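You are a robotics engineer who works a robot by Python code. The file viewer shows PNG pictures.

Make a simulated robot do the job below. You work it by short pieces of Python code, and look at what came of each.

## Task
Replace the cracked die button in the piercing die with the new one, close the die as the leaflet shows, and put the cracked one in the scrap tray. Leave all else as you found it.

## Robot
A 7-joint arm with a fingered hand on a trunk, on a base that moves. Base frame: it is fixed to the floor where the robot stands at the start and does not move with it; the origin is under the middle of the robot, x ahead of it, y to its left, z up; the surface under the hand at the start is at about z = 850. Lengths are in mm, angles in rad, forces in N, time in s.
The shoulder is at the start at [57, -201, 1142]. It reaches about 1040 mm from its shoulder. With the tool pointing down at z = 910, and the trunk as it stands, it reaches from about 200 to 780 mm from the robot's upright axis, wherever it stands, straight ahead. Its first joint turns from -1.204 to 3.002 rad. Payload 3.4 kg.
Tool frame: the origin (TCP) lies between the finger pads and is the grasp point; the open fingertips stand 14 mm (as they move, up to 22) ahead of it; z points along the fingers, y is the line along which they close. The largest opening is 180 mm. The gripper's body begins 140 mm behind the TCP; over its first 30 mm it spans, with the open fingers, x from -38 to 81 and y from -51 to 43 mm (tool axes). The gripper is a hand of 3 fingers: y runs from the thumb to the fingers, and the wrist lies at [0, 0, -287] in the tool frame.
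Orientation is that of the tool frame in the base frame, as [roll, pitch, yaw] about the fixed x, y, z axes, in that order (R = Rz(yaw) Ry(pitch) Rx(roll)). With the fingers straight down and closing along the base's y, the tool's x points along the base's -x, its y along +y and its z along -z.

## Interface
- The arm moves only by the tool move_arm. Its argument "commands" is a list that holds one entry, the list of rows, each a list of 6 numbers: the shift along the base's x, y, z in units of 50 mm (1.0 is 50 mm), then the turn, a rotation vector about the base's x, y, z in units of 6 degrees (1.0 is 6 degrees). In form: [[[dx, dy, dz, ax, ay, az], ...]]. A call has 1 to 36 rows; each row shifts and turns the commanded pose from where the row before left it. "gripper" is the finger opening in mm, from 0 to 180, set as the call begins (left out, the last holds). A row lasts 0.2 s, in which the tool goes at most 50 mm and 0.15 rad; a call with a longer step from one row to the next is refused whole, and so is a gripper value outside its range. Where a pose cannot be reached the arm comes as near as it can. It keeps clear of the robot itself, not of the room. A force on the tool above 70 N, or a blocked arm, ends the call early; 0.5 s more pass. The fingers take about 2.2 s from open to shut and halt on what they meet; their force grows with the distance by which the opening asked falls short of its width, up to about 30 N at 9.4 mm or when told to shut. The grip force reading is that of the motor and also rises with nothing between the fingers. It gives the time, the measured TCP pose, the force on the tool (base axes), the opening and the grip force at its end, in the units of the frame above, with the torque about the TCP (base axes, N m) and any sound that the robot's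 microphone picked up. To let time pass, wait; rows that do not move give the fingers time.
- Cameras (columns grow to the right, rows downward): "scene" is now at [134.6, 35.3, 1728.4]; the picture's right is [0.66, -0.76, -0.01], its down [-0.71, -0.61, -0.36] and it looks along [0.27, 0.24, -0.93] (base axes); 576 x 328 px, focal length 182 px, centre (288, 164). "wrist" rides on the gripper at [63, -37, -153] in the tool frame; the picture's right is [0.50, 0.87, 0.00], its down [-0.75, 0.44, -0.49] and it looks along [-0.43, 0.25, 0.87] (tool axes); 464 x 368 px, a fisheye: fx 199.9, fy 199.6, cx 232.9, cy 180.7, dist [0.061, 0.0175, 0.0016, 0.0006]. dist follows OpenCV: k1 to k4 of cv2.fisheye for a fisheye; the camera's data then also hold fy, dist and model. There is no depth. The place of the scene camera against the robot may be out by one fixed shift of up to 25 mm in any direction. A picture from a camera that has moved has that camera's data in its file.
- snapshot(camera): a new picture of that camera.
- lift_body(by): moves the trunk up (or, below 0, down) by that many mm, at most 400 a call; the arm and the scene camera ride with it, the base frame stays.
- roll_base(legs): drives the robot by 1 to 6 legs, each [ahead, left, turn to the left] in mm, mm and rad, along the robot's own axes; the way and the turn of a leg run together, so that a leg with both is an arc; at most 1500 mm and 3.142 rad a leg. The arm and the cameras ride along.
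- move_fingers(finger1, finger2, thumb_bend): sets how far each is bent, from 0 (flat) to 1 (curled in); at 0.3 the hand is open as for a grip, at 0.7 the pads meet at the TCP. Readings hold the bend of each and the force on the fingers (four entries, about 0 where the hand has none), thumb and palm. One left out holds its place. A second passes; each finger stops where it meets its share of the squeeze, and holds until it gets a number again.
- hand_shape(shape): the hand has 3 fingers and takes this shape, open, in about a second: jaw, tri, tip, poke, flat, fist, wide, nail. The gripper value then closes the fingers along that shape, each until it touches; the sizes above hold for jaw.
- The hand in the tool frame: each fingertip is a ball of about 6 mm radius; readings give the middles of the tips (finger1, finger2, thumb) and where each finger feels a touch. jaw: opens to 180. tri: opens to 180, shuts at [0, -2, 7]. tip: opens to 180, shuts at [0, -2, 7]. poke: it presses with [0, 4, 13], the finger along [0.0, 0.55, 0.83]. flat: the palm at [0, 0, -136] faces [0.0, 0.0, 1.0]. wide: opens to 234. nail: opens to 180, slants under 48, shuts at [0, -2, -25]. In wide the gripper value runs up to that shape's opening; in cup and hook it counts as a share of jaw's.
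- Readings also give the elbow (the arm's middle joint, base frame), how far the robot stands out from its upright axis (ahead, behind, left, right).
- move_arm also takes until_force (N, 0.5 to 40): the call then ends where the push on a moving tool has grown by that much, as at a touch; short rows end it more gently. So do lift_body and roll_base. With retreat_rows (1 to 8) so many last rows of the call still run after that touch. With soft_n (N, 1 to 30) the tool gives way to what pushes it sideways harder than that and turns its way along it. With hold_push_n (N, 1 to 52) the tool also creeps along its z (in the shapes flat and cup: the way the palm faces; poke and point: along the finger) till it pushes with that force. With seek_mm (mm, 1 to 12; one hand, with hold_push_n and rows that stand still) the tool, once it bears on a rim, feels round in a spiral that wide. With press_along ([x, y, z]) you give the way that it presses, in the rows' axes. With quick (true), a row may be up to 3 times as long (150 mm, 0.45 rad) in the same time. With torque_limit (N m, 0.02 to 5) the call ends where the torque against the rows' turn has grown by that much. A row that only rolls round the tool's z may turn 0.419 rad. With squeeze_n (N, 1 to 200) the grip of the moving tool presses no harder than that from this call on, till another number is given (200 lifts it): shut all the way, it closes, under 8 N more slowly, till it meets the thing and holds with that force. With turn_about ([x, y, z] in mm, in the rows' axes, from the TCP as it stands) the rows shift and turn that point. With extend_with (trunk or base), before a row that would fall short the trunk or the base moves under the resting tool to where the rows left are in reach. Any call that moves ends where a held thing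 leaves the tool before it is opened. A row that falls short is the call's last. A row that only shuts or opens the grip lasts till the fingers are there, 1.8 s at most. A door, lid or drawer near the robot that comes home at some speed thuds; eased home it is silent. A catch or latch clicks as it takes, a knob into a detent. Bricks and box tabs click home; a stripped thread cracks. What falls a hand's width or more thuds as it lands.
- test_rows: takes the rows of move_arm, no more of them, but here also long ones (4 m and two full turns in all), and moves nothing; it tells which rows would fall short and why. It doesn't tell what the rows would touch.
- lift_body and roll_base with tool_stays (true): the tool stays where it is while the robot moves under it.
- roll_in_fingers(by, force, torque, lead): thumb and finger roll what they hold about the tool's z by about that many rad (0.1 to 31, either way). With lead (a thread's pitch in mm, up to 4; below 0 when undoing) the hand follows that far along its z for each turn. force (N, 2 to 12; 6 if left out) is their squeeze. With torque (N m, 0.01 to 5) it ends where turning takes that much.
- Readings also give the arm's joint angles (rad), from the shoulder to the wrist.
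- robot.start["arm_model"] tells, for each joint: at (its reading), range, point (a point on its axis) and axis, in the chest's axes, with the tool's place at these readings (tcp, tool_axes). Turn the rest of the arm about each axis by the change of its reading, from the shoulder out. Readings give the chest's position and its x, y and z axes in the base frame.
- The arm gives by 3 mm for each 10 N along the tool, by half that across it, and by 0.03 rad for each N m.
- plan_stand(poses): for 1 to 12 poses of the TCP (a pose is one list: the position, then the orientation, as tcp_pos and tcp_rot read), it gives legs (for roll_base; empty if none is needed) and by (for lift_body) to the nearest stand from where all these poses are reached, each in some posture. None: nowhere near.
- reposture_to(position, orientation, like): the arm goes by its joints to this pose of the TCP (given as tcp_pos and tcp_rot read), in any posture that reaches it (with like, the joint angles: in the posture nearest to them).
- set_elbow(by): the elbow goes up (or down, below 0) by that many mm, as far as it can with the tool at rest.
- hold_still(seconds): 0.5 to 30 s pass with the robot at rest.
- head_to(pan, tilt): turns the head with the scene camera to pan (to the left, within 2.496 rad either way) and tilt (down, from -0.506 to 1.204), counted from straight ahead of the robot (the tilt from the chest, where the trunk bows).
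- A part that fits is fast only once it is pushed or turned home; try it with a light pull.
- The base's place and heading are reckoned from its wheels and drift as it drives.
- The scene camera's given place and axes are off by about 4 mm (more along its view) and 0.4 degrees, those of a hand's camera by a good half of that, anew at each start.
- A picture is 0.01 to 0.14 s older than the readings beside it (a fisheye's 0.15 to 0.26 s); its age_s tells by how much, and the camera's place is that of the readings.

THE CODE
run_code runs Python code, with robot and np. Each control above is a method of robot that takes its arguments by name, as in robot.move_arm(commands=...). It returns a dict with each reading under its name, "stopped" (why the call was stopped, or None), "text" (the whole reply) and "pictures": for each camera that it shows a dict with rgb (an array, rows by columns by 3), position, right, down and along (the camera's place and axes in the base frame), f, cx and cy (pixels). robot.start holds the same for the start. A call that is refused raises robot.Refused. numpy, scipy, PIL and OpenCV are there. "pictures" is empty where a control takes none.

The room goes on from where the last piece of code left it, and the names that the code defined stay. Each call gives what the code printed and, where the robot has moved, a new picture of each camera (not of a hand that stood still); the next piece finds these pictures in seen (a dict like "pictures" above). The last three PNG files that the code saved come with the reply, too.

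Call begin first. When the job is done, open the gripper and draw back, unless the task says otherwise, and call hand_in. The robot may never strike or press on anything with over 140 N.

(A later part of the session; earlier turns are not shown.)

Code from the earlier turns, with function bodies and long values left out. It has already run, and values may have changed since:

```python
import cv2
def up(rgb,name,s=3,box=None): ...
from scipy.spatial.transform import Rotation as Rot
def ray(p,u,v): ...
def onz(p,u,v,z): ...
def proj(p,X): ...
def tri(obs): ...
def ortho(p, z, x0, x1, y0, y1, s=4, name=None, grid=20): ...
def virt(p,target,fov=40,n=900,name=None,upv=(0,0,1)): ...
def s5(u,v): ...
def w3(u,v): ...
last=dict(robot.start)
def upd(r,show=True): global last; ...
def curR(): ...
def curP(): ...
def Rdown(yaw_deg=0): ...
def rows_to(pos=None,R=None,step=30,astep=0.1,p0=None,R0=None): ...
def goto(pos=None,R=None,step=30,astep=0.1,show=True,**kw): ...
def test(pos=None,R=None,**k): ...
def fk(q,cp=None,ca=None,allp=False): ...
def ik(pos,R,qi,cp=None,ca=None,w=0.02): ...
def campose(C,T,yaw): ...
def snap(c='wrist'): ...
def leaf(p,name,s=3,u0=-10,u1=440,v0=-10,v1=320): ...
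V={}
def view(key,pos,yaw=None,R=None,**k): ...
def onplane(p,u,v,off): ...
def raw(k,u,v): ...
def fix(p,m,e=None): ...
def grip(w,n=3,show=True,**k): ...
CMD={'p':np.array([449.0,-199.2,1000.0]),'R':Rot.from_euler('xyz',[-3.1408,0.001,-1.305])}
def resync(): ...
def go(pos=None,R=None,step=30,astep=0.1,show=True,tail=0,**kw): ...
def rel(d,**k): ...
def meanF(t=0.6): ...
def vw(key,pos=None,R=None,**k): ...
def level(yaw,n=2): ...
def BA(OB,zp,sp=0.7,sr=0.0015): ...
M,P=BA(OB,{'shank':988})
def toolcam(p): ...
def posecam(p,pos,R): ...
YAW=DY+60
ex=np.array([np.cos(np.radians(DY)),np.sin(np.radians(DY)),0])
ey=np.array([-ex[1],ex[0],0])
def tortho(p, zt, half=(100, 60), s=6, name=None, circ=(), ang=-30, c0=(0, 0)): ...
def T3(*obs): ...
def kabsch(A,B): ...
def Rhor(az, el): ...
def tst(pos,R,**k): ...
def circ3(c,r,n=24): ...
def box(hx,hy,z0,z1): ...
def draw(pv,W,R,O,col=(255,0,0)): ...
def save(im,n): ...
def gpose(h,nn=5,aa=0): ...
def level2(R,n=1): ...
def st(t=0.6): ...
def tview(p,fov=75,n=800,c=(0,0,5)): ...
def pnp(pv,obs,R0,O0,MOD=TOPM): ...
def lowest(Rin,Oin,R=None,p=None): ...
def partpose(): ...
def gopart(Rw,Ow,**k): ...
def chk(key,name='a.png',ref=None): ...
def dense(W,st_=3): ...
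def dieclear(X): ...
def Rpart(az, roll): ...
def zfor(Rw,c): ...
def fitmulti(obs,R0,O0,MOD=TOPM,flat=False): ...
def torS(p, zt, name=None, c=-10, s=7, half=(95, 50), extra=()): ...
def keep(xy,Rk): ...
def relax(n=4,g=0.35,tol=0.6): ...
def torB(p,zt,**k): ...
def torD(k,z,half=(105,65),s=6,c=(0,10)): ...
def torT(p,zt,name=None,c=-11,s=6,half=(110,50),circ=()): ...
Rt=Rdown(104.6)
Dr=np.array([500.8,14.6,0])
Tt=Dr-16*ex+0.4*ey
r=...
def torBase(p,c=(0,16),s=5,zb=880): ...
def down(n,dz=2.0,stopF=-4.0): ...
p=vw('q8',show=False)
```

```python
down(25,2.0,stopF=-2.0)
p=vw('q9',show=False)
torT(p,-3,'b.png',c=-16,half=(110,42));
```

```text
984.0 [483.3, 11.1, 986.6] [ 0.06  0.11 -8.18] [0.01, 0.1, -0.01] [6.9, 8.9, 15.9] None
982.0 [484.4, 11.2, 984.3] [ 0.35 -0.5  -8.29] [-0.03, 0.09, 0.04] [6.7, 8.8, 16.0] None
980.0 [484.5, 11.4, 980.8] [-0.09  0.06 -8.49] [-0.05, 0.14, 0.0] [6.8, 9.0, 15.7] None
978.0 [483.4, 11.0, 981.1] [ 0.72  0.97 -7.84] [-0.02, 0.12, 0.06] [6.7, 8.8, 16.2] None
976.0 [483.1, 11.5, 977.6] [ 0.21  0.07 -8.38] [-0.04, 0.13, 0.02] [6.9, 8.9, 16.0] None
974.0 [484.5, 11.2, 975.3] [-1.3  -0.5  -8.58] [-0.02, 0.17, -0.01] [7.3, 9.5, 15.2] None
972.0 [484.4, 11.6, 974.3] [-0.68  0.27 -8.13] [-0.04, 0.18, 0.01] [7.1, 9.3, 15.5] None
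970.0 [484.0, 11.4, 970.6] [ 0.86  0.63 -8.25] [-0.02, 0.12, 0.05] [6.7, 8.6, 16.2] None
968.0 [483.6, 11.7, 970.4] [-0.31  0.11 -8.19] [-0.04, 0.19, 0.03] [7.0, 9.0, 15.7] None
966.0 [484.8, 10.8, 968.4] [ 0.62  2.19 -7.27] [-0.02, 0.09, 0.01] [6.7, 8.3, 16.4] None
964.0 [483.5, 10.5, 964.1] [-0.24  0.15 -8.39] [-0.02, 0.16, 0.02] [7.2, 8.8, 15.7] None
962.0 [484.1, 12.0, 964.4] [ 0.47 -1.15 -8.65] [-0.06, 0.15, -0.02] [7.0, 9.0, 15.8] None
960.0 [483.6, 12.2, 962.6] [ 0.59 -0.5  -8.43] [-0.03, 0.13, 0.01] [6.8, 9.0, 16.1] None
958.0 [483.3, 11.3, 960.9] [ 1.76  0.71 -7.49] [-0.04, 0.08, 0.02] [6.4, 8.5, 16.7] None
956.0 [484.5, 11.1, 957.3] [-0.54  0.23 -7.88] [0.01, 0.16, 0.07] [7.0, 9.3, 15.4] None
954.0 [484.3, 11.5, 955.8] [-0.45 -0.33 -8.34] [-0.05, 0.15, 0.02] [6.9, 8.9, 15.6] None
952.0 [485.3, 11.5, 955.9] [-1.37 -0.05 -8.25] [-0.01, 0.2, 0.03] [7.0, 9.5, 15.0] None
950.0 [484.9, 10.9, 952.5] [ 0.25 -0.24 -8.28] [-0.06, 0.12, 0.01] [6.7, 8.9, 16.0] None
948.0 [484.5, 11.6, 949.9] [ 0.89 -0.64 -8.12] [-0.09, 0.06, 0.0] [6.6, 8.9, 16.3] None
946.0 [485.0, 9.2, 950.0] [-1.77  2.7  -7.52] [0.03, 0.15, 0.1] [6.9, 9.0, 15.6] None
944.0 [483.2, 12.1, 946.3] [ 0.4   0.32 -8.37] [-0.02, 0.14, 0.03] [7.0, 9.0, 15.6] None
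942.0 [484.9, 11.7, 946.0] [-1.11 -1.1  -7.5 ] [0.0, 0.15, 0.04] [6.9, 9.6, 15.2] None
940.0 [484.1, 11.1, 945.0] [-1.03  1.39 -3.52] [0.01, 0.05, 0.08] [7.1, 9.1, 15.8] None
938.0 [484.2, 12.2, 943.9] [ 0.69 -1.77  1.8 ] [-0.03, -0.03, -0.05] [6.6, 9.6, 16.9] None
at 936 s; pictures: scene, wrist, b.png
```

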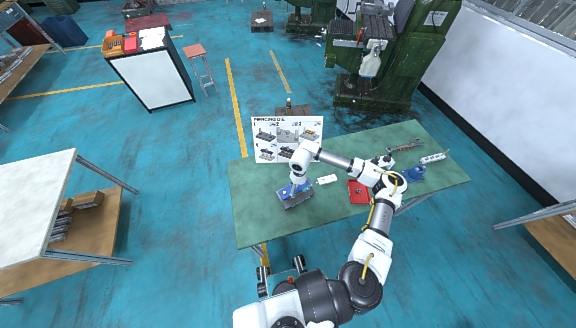

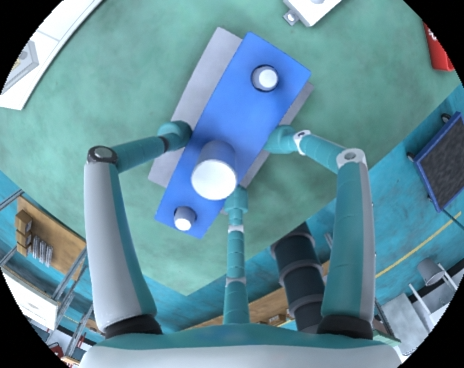

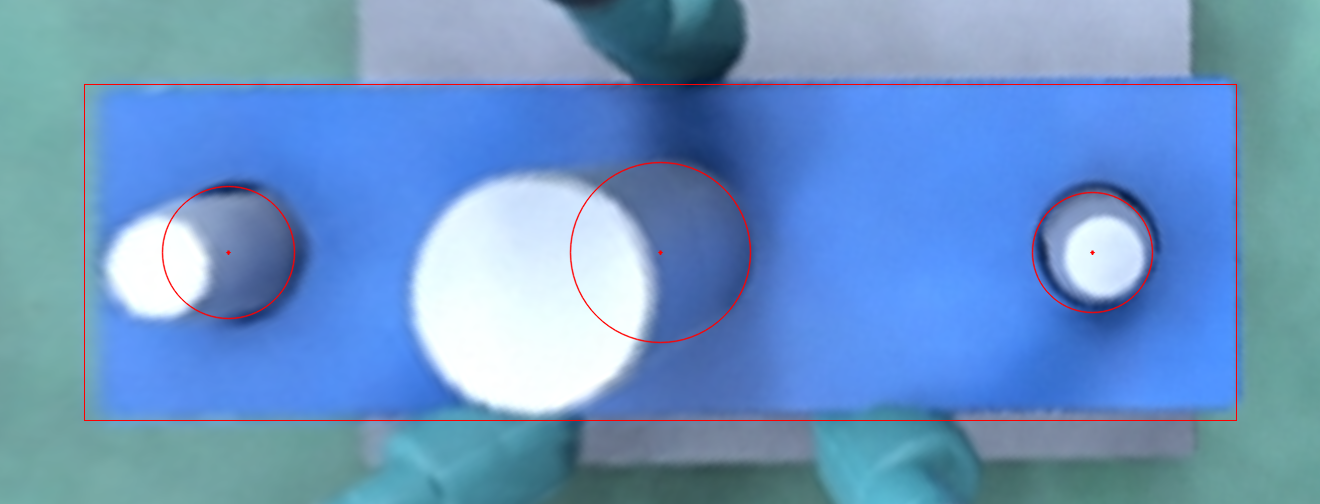

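```python
rel([0,0,0.6],show=False)
grip(100,6)
r=rel([0,0,25],step=3,until_force=2)
go([*CMD['p'][:2],1015],step=8)
go([501,13.8,1015],Rdown(YAW),step=8);grip(8,6,show=False)
xy=CMD['p'][:2].copy();Rk=CMD['R']
r=go([*xy,992],step=0.8,until_force=5);keep(xy,Rk);st();print('touch',last['tcp_pos'])
go([*xy,1030],step=5);grip(180,8,show=False)
go([420,-20,1040],Rdown(20),step=20,astep=0.1)
p,R=campose(np.array([255,-110,1040.]),[485,13,895],15)
tst(p,R);print(ik(p,R,np.array(last['joint angles'])))
```

```text
w 98.7 gf 0.0 tips [[49.1, 28.5, 7.4], [-48.0, 28.4, 7.1], [-0.1, -56.7, 6.0]] ff [0.0, 0.0, 0.0, 0.0, 0.0, 0.0] F [0.8, 0.5, 0.5] T [0.02, 0.01, 0.02] None
t 942.5 pos [483.7, 12.7, 965.4] rot [-3.141, 0.0, -1.316] F [0.3, 0.0, 0.0] T [-0.01, -0.05, 0.0] w 98.7 gf 0.0 stop None
t 944.4 pos [483.1, 11.0, 1019.1] rot [3.14, -0.002, -1.316] F [-0.5, -0.3, -0.1] T [0.0, 0.0, 0.01] w 98.7 gf 0.0 stop None
t 946.2 pos [497.8, 15.4, 1018.8] rot [3.142, 0.003, -1.835] F [0.0, 0.4, 0.1] T [-0.03, -0.02, 0.0] w 98.7 gf 0.1 stop None
t 954.6 pos [498.2, 15.9, 1004.0] rot [-3.14, 0.003, -1.835] F [0.0, 0.6, 2.7] T [-0.02, -0.02, 0.03] w 7.9 gf 0.0 stop stopped in row 25: the force on the tool changed by as much as was asked; the commanded pose now lies on the row's line, as far along as the tool got
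F [ 0.1  -0.24  1.36] T [0.01, -0.01, -0.03] ff [0.5, 0.4, 0.1, 0.1, 0.0, 0.0] tips [[9.5, 4.8, 7.4], [-9.9, 5.1, 6.1], [-0.6, -10.9, 7.0]] touch [[9.1, 5.8, 14.7], [-9.2, 7.1, 15.0], None] bend [0.68, 0.68, 0.68] None
touch [498.8, 15.6, 1003.3]
t 956.9 pos [498.3, 13.9, 1028.9] rot [3.142, 0.003, -1.835] F [-0.1, 0.1, 0.3] T [-0.02, 0.02, -0.01] w 8.8 gf 0.1 stop None
t 962.8 pos [416.2, -18.7, 1038.6] rot [-3.139, 0.001, -2.798] F [0.3, -0.7, -0.2] T [0.0, -0.01, -0.01] w 179.9 gf 0.2 stop None
every row is in reach
fingertips at the last pose, as now bent (base frame): [[305.0, -1.0, 897.0], [446.0, 12.0, 985.0], [396.0, -137.0, 929.0]]
(array([ 0.58,  1.58, -0.79,  2.51, -2.16,  1.  ,  2.54]), np.float64(0.005591747808864713), np.float64(0.0020976207509217915))
at 963 s; pictures: scene, wrist
```

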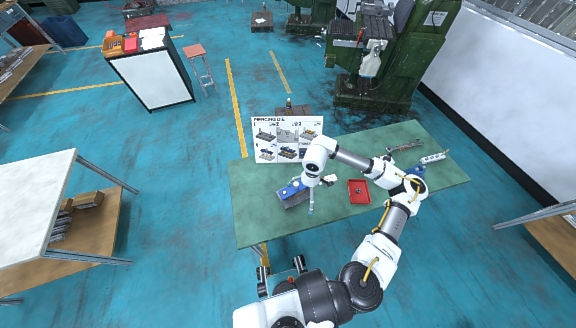

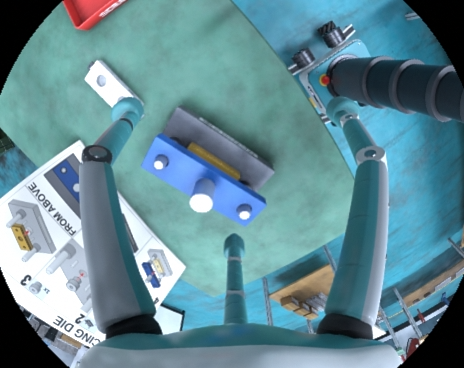

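```python
pf=vw('f2',p,R,step=15,astep=0.06)
a_=virt(V['f1'],[500,13,905],55,800);b_=virt(pf,[500,13,905],55,800)
save(np.hstack([a_['rgb'],b_['rgb']]),'a.png')
go([400,-50,1040],Rdown(30),step=15,astep=0.06);print(last['joint angles'])
```

```text
t 966.7 pos [380.9, -44.2, 945.4] rot [3.037, 0.55, -3.046] F [-0.5, 0.6, -0.6] T [0.0, -0.02, 0.0] w 179.9 gf 0.0 stop None
t 970.7 pos [396.6, -48.2, 1036.1] rot [-3.138, 0.001, -2.62] F [0.3, -0.3, 0.5] T [0.02, -0.01, -0.01] w 179.9 gf 0.1 stop None
[1.819, 1.166, -1.698, 2.084, -1.461, 1.6, 1.963]
at 971 s; pictures: scene, wrist, a.png
```

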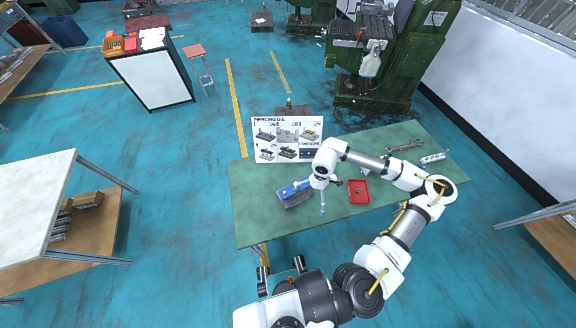

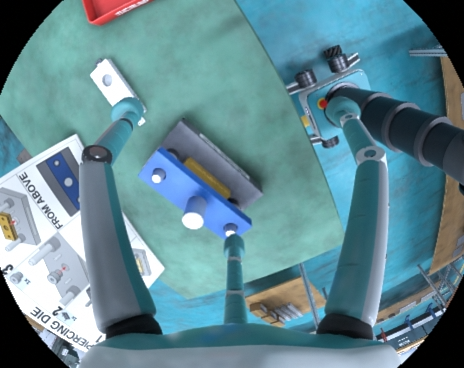

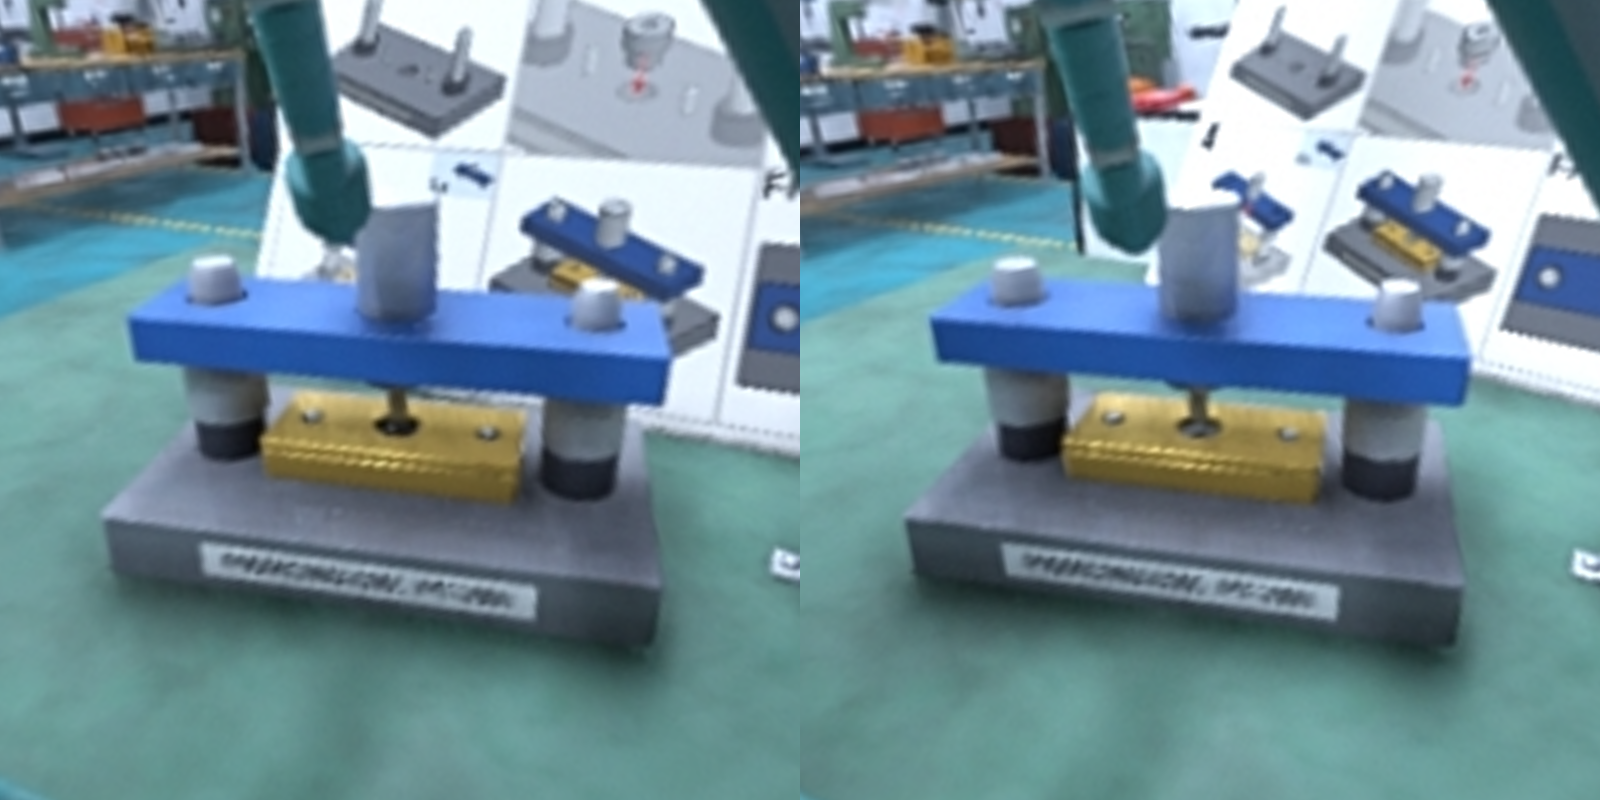

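```python
go([560,-300,1040],Rdown(60),step=25,astep=0.1,gripper=100)
p=vw('L1',[700,-340,1000],Rdown(60),step=15)
print(last['joint angles'])
V['L1v']=virt(p,[790,-170,930],95,1100,'a.png')
V['k1v']=virt(V['k1'],[760,-200,900],70,900,'b.png')
```

```text
t 974.4 pos [556.4, -296.6, 1035.9] rot [-3.138, -0.001, -2.099] F [-0.2, 0.0, 0.8] T [0.01, 0.01, 0.02] w 99.2 gf 0.1 stop None
t 977.6 pos [697.7, -336.9, 997.6] rot [3.141, 0.0, -2.099] F [0.0, 0.3, 0.8] T [0.0, 0.0, 0.0] w 99.2 gf 0.0 stop None
[1.632, 0.583, -1.843, 0.077, -1.323, 1.58, 0.017]
at 978 s; pictures: scene, wrist, a.png, b.png
```

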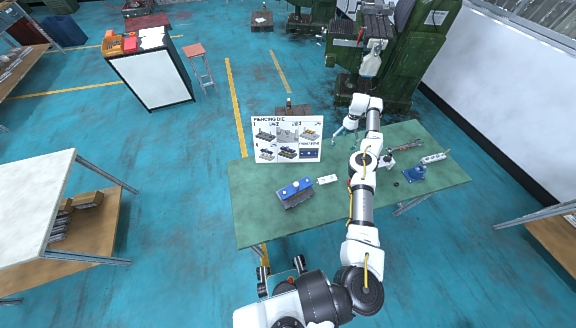

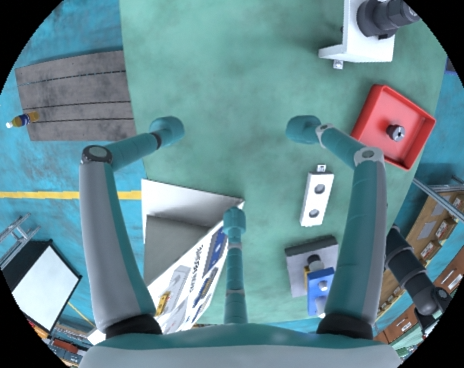

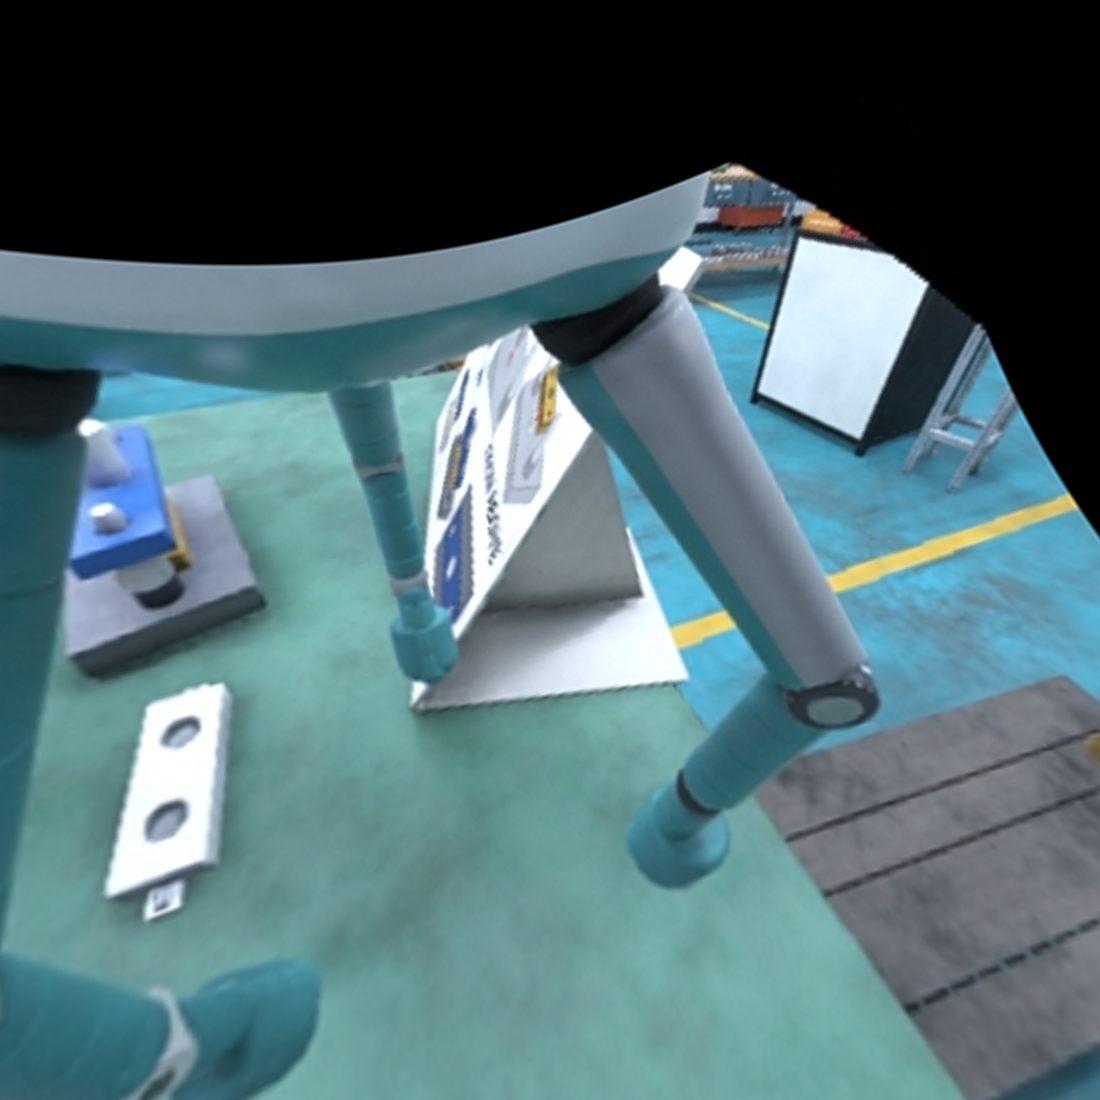

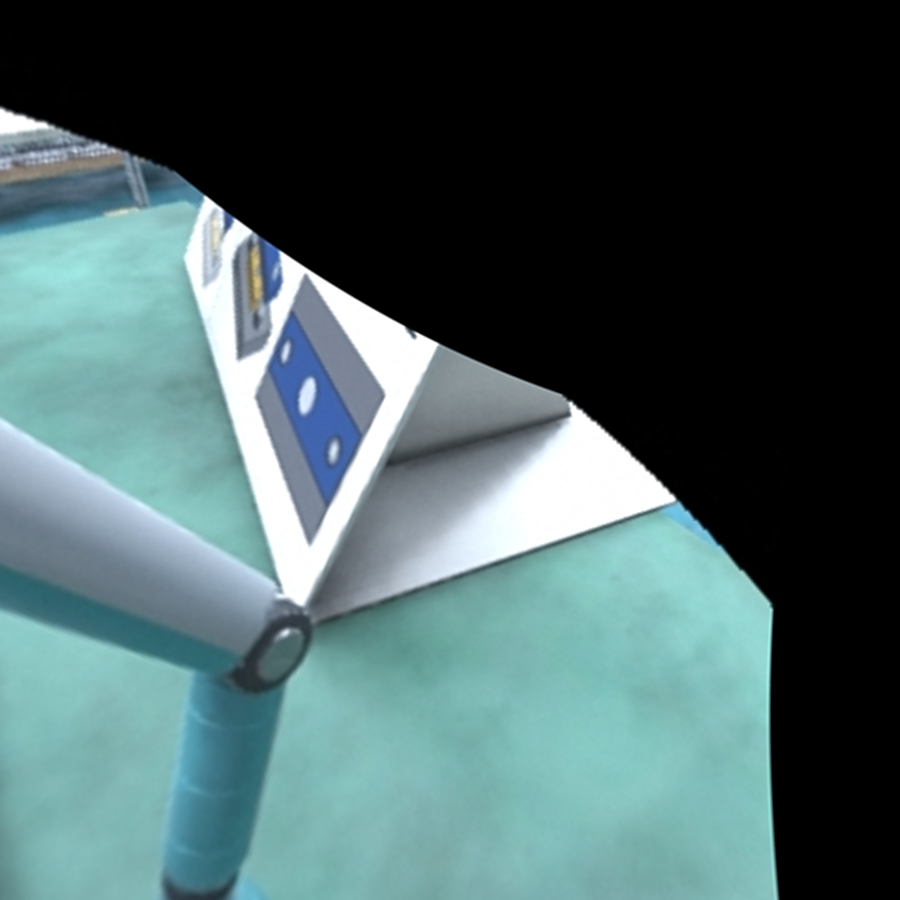

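```python
go([560,-250,1080],Rdown(80),step=25)
go([430,0,1100],Rdown(105),step=25)
upd(robot.head_to(pan=0.9,tilt=1.0),False);robot.hold_still(seconds=0.5)
s=snap('scene');up(s['rgb'],'a.png',2.5)
ortho(s,0,-600,1800,-300,1900,0.45,'b.png',200)
ortho(s,850,-300,1500,-300,1700,0.55,'c.png',100)
print(last['stands out'],last['robot x, y, heading'])
```

```text
t 980.4 pos [553.3, -245.8, 1077.2] rot [-3.13, -0.002, -1.751] F [0.1, 0.5, 0.3] T [0.01, 0.0, -0.01] w 99.3 gf 0.0 stop None
t 983.6 pos [424.0, 2.2, 1099.1] rot [-3.139, -0.001, -1.316] F [-0.4, 0.2, 0.7] T [-0.04, 0.02, -0.03] w 99.3 gf 0.1 stop None
[525.0, 269.0, 266.0, 585.0] [0.5, 199.8, 0.005]
at 986 s; pictures: scene, wrist, a.png, b.png, c.png
```

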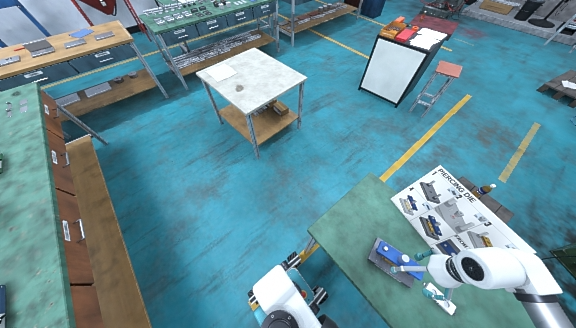

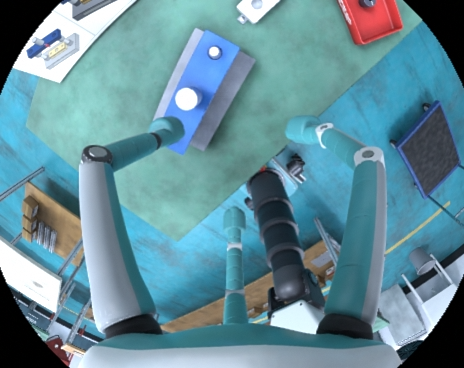

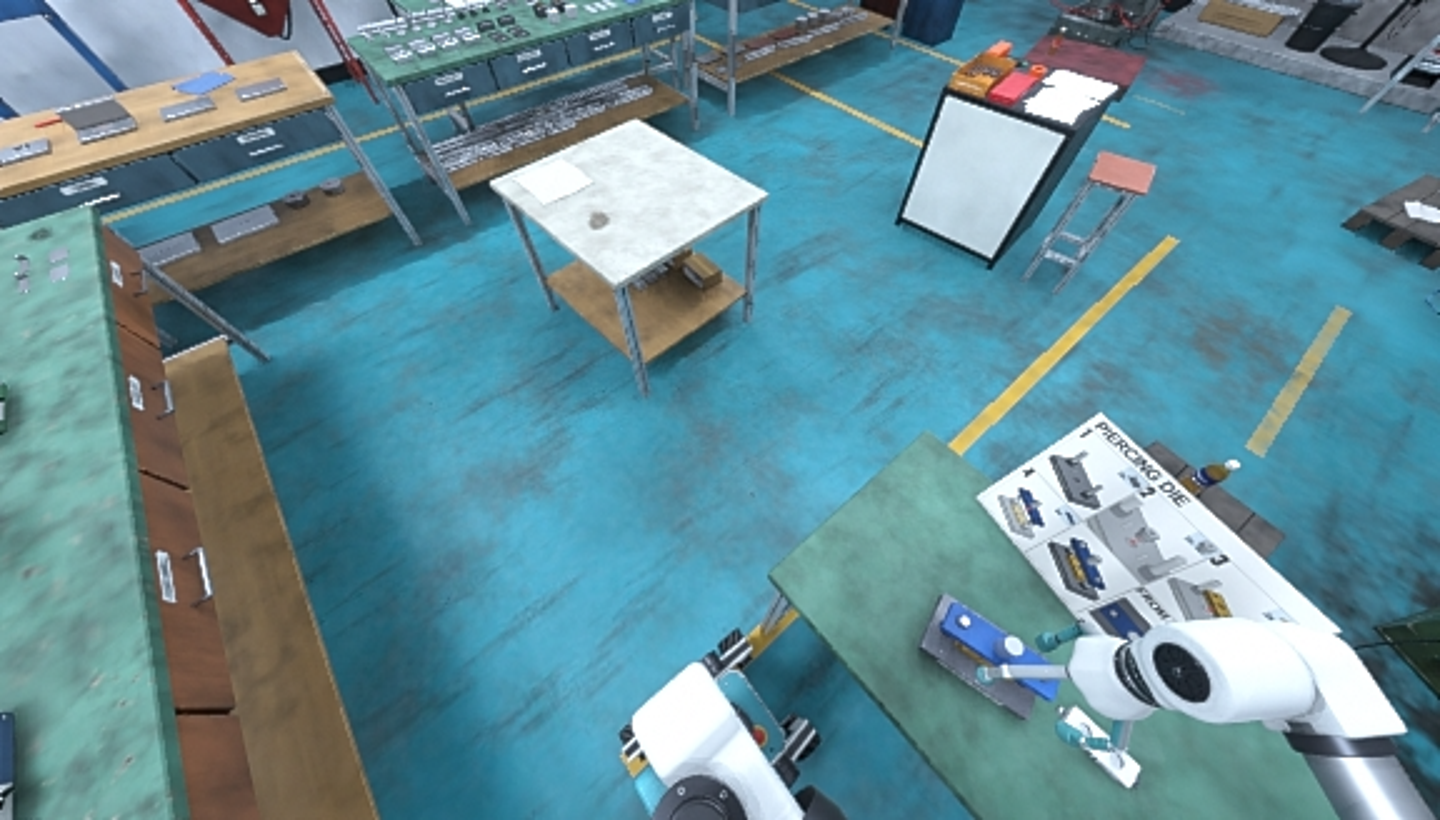

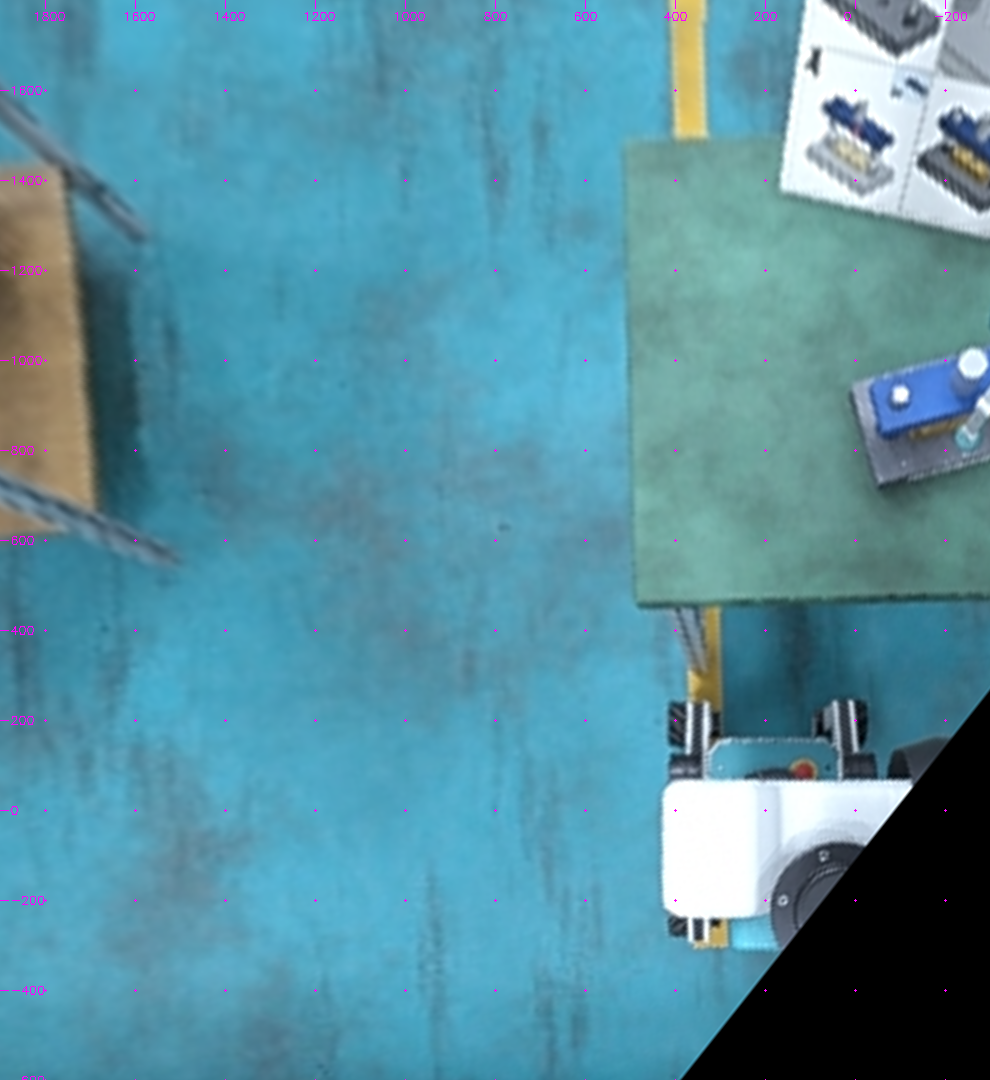

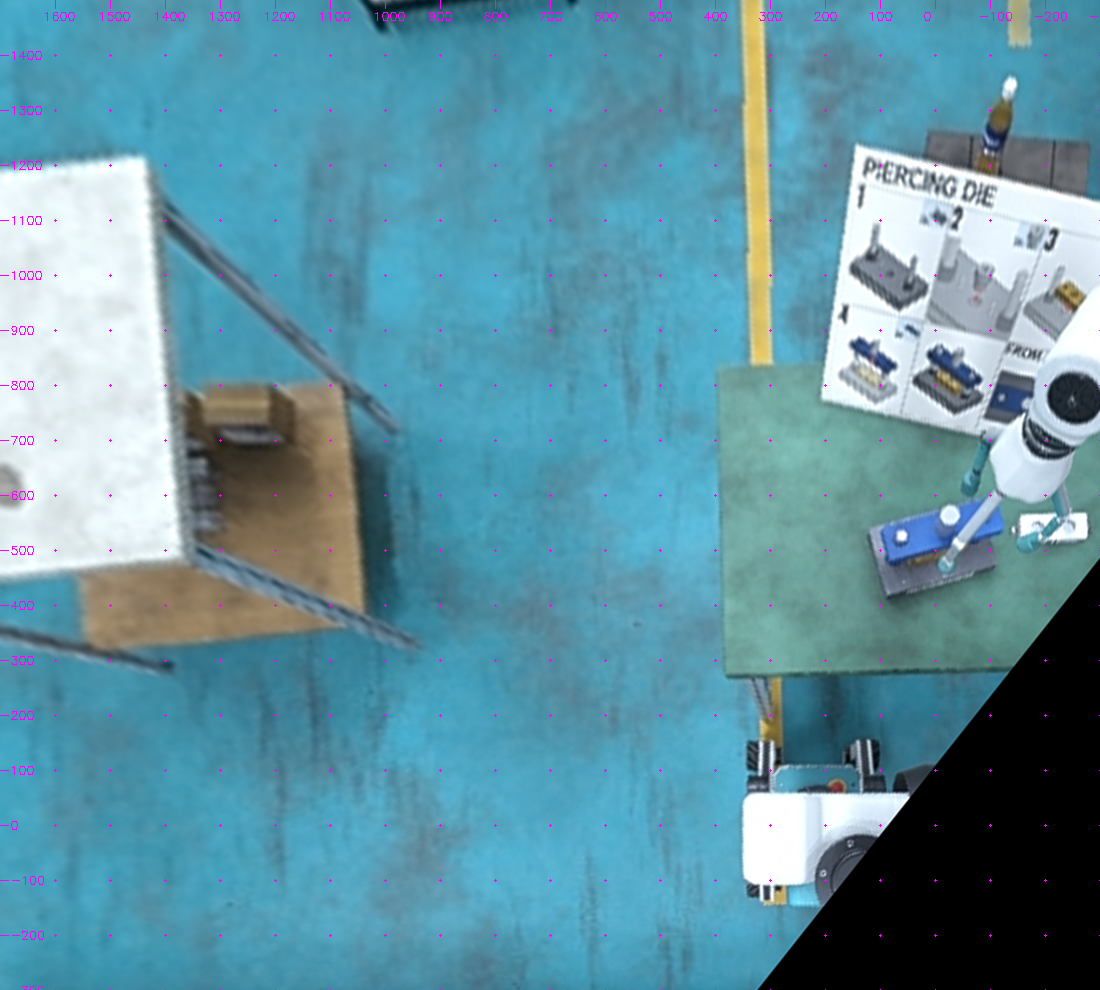

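```python
def rawpt(k,u,v,z): 
    _,uu,vv=raw(k,u,v);return onz(fix(V[k],M),uu,vv,z)
L_old=rawpt('d1',175,329,853);R_old=np.array([639.6,-239.4,853]);print('old',L_old,R_old,np.linalg.norm(L_old-R_old))
L_new=rawpt('m2',160,130,853);R_new=rawpt('L1',415,708,852);print('now',L_new,R_new,np.linalg.norm(L_new-R_new),'rear right',rawpt('L1',689,680,853),'gusset',rawpt('L1',642,596,853))
def sframe(L,Rr):
    l=L-Rr;l[2]=0;l/=np.linalg.norm(l);f=np.array([l[1],-l[0],0]);return l,f
EL=np.radians(59.5)
def pinch(L,l,beta=30,d=85,depth=18,flip=False,off=0):
    f=np.array([l[1],-l[0],0]);s=np.cos(EL)*f+np.sin(EL)*np.array([0,0,1.]);nb=-np.sin(EL)*f+np.cos(EL)*np.array([0,0,1.])
    b=np.radians(beta);z=-l*np.cos(b)-s*np.sin(b);y=nb if flip else -nb
    return L+s*d-l*depth+y*off,Rot.from_matrix(np.c_[np.cross(y,z),y,z])
ca0=np.array(last['chest axes']).T
for (bx,by,h) in [(750,850,-90),(850,850,-90),(950,850,-90),(1000,900,-90),(700,900,-60),(550,800,-30),(450,750,0),(600,900,-45)]:
    Rh=Rot.from_euler('z',h,degrees=True)
    cp=np.array([bx,by,0])+Rh.apply([11,-5,1274]);ca=Rh.as_matrix()@ca0
    for flip in(False,True):
        out=[]
        for L,Rr in((L_new,R_new),(L_old,R_old)):
            pos,R=pinch(L,sframe(L,Rr)[0],flip=flip)
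            best=max((ik(pos,R,np.array(q_),cp,ca) for q_ in([1.2,0.7,-1.4,1.8,-2,0.9,0.5],[1.2,0.7,-1.4,1.8,-2,0.9,-2],[1.2,0.7,-1.4,1.8,-1,0.9,2.5])),key=lambda t:t[2]-t[1]*5)
            out.append((np.round(best[0],1).tolist(),round(float(best[1]),1),round(float(best[2]),2)))
        print(bx,by,h,flip,out)
```

```text
old [606.14 179.2  853.  ] [ 639.6 -239.4  853. ] 419.9346001294522
now [775.24 200.02 853.  ] [ 681.3  -200.75  852.  ] 411.6304102081546 rear right [ 866.   -247.77  853.  ] gusset [ 874.89 -162.87  853.  ]
750 850 -90 False [([1.5, -0.1, -1.9, 1.3, -2.7, 1.7, 3.0], 0.0, 0.02), ([1.9, 0.1, -2.5, 1.8, -2.6, 1.3, -2.9], 0.0, 0.07)]
750 850 -90 True [([1.6, -0.2, -2.1, 1.2, -2.4, 1.6, -0.0], 0.0, 0.21), ([0.5, 0.3, -0.9, 1.8, -0.5, -1.3, 2.2], 0.0, 0.68)]
850 850 -90 False [([1.8, -0.1, -2.3, 1.5, -2.3, 1.5, -3.0], 0.0, 0.03), ([1.9, 0.3, -2.6, 1.9, -2.8, 1.2, -2.9], 0.0, 0.0)]
850 850 -90 True [([1.7, 0.0, -2.2, 1.5, -2.4, 1.6, 0.1], 0.0, 0.4), ([0.3, 0.5, -0.7, 1.9, -0.4, -1.2, 2.1], 0.0, 0.61)]
950 850 -90 False [([1.8, 0.1, -2.4, 1.7, -2.4, 1.4, -2.9], 0.0, 0.12), ([2.0, 0.6, -2.6, 1.9, -2.9, 1.1, -3.0], 1.7, 0.0)]
950 850 -90 True [([0.5, 0.2, -0.9, 1.7, -0.6, -1.6, 2.3], 0.0, 0.43), ([0.3, 0.7, -0.6, 1.9, -0.3, -1.0, 2.1], 0.0, 0.58)]
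1000 900 -90 False [([1.8, 0.2, -2.5, 1.6, -2.4, 1.3, -3.0], 0.0, 0.03), ([0.2, 0.3, 0.2, 1.7, -2.9, 0.9, 1.0], 1.7, 0.0)]
1000 900 -90 True [([0.5, 0.3, -0.9, 1.6, -0.5, -1.4, 2.3], 0.0, 0.56), ([0.3, 0.7, -0.5, 1.8, -0.2, -0.9, 2.0], 0.0, 0.75)]
700 900 -60 False [([1.7, 0.2, -2.4, 1.3, -2.2, 1.6, -3.0], 0.0, 0.02), ([1.9, 0.6, -2.6, 1.9, -2.6, 1.4, -2.9], 0.0, 0.0)]
700 900 -60 True [([1.7, 0.2, -2.2, 1.3, -2.3, 1.7, 0.1], 0.0, 0.35), ([0.1, 0.4, -0.3, 1.9, -0.6, -1.4, 2.1], 0.0, 0.6)]
550 800 -30 False [([1.7, 0.4, -2.4, 1.4, -2.0, 1.8, -2.7], 0.0, 0.18), ([1.9, 0.9, -2.6, 2.1, -2.4, 1.8, -2.6], 0.0, 0.0)]
550 800 -30 True [([1.7, 0.5, -2.3, 1.4, -2.0, 1.8, 0.4], 0.0, 0.18), ([1.8, 1.0, -2.4, 2.2, -2.5, 1.9, 0.4], 0.0, 0.08)]
450 750 0 False [([1.8, 0.9, -2.4, 1.5, -2.0, 1.9, -2.6], 0.0, 0.09), ([-1.0, 2.3, 0.1, 2.2, -2.1, 1.6, -2.2], 0.0, 0.12)]
450 750 0 True [([1.7, 1.0, -2.3, 1.5, -2.0, 1.9, 0.5], 0.0, 0.06), ([-1.0, 2.2, 0.1, 2.2, -2.1, 1.7, 1.0], 0.0, 0.12)]
600 900 -45 False [([1.7, 0.3, -2.3, 1.2, -2.1, 1.6, -3.0], 0.0, 0.01), ([1.9, 0.8, -2.5, 1.9, -2.5, 1.6, -2.9], 0.0, 0.03)]
600 900 -45 True [([1.6, 0.4, -2.2, 1.2, -2.2, 1.7, 0.1], 0.0, 0.31), ([0.1, 0.2, -0.1, 1.9, -0.8, -1.4, 2.1], 0.0, 0.6)]
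at 986 s; pictures: none, as the robot has not moved
```

```python
r=upd(robot.roll_base(legs=[[0,700,0]]));print(r['robot x, y, heading'])
upd(robot.head_to(pan=0.0,tilt=0.95),False)
if not r['stopped']:
    r=upd(robot.roll_base(legs=[[880,0,0]]));print(r['robot x, y, heading'])
if not r['stopped']:
    r=upd(robot.roll_base(legs=[[0,0,-1.571]]));print(r['robot x, y, heading'],r['joint angles'])
resync()
```

```text
t 990.6 pos [424.3, 697.6, 1097.6] rot [-3.137, 0.006, -1.295] F [0.9, 1.0, -0.3] T [0.04, 0.02, 0.02] w 99.3 gf 0.1 stop None
[0.3, 890.0, 0.022]
t 997.4 pos [1323.9, 722.3, 1095.7] rot [-3.138, 0.001, -1.296] F [-0.2, 0.0, 0.2] T [0.03, -0.01, -0.02] w 99.3 gf 0.1 stop None
[900.1, 916.2, 0.016]
t 1001.5 pos [719.6, 483.9, 1096.8] rot [-3.137, -0.002, -2.842] F [-0.5, -0.6, 0.0] T [-0.01, -0.03, 0.0] w 99.3 gf 0.0 stop None
[896.4, 917.7, -1.527] [2.016, 0.984, -1.772, 1.974, -1.307, 1.621, 0.717]
at 1002 s; pictures: scene, wrist
```

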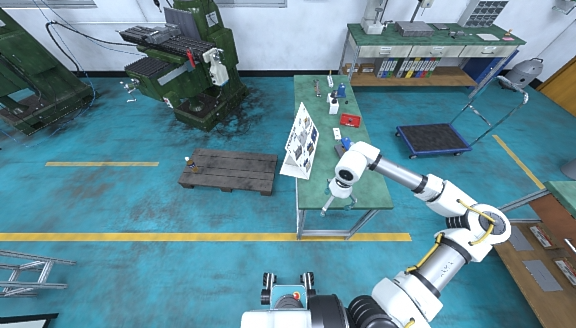

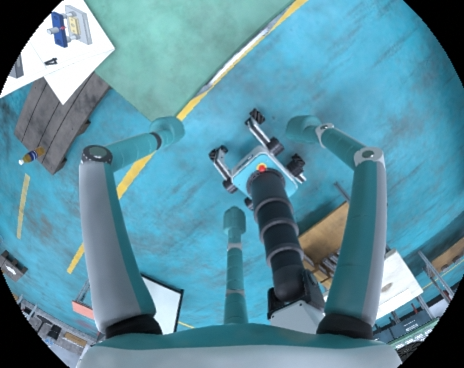

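```python
l0,f0=sframe(L_new,R_new)
pos,Rq=pinch(L_new,l0,flip=True,beta=33)
pre=pos-Rq.apply([0,0,130]);print(pos,pre,Rq.as_matrix().T)
vw('L2',[720,330,1060],Rdown(10),step=15)
ortho(fix(V['L2'],M),852,400,1050,-100,480,1.6,'a.png',50)
tst(pre,Rq)
```

```text
[813.13 172.65 926.24] [873.   270.6  987.24] [[ 0.29 -0.63  0.72]
 [-0.84  0.2   0.51]
 [-0.46 -0.75 -0.47]]
t 1005.0 pos [719.3, 329.6, 1063.6] rot [-3.139, 0.004, -2.965] F [0.0, -0.2, -0.1] T [-0.01, 0.02, 0.01] w 99.3 gf 0.2 stop None
every row is in reach
fingertips at the last pose, as now bent (base frame): [[860.0, 241.0, 1035.0], [832.0, 302.0, 965.0], [917.0, 255.0, 957.0]]
at 1006 s; pictures: scene, wrist, a.png
```

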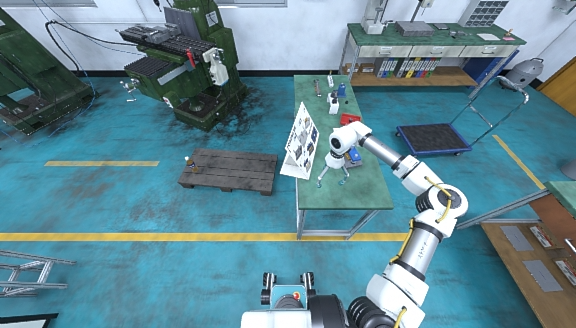

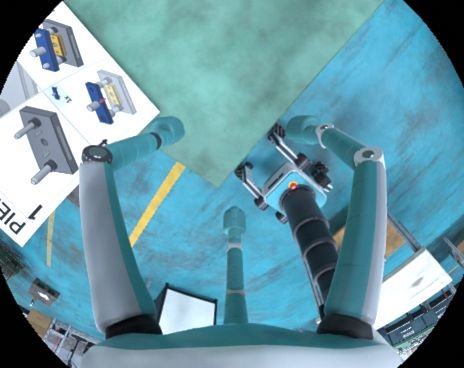

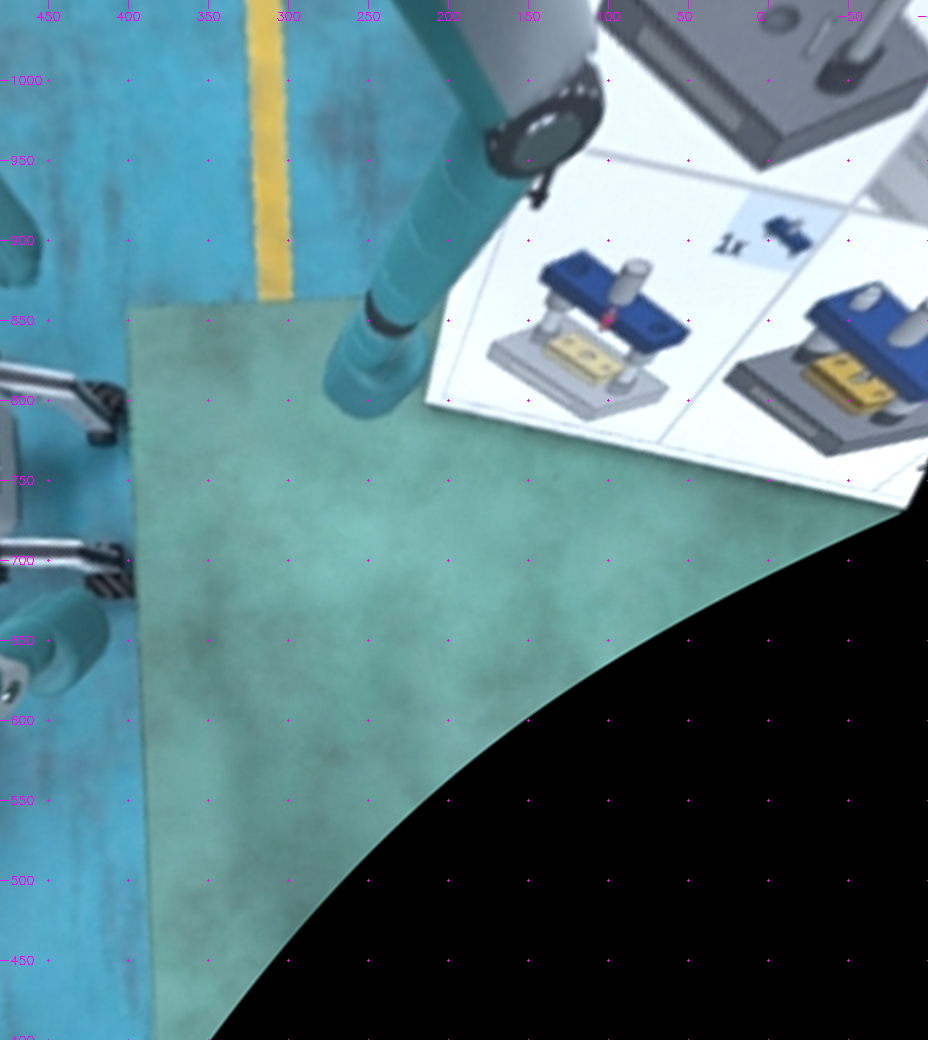

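```python
def drift(X):
    X=np.array(X,float);d=Rot.from_euler('z',1.3,degrees=True).apply(X-[839,391,0]);return d+[858,405,0]
Ln=np.array([798,213.5,853]);Rn=drift([681,-205,853]);Lt=drift(L_old);Rt_=drift(R_old);print(Ln,Rn,Lt,Rt_)
l0,f0=sframe(Ln,Rn);print(np.degrees(np.arctan2(l0[1],l0[0])))
pos,Rq=pinch(Ln,l0,flip=True,beta=33,off=2)
pre=pos-Rq.apply([0,0,140])
tst(pre,Rq)
go(pre,Rq,step=12,astep=0.06,gripper=56);level2(Rq);CMD['p']=curP()
print(last['joint angles'],last['elbow'])
p=vw('L3',pos-Rq.apply([0,0,80]),None,step=8,until_force=1.5)
def standW(L,Rr):
    l,f=sframe(L,Rr);s=np.cos(EL)*f+np.sin(EL)*np.array([0,0,1.]);R2=L-420*l
    return [dense([np.array([L,L+297*s,R2+297*s,R2,L])],10),dense([np.array([L,L+190*f,R2+190*f,R2])],10)]
pv=virt(fix(p,M),pos,90,1100);draw(pv,standW(Ln,Rn),Rot.identity(),np.zeros(3));save(pv['rgb'],'a.png')
lt,_=sframe(Lt,Rt_);pe,Re=pinch(Lt,lt,flip=True,beta=33,off=2);tst(pe,Re)
```

```text
[798.  213.5 853. ] [ 713.56 -194.43  853.  ] [630.   187.97 853.  ] [ 672.95 -229.76  853.  ]
78.30549602123611
every row is in reach
fingertips at the last pose, as now bent (base frame): [[885.0, 264.0, 1041.0], [855.0, 324.0, 970.0], [941.0, 279.0, 963.0]]
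t 1012.2 pos [897.1, 292.7, 994.6] rot [2.32, -0.808, -1.115] F [0.0, -0.1, 0.3] T [-0.02, -0.03, -0.03] w 55.5 gf 0.1 stop None
rot err [ 0.03 -0.12 -0.08]
[1.932, -0.056, -2.197, 1.667, -2.117, 1.623, 0.175] [763.3, 513.7, 1378.3]
t 1015.8 pos [868.1, 250.7, 964.2] rot [2.32, -0.808, -1.115] F [-0.1, 0.3, -0.2] T [-0.01, 0.01, 0.01] w 55.5 gf 0.0 stop None
every row is in reach
fingertips at the last pose, as now bent (base frame): [[671.0, 153.0, 955.0], [643.0, 183.0, 912.0], [701.0, 173.0, 907.0]]
at 1016 s; pictures: scene, wrist, a.png
```

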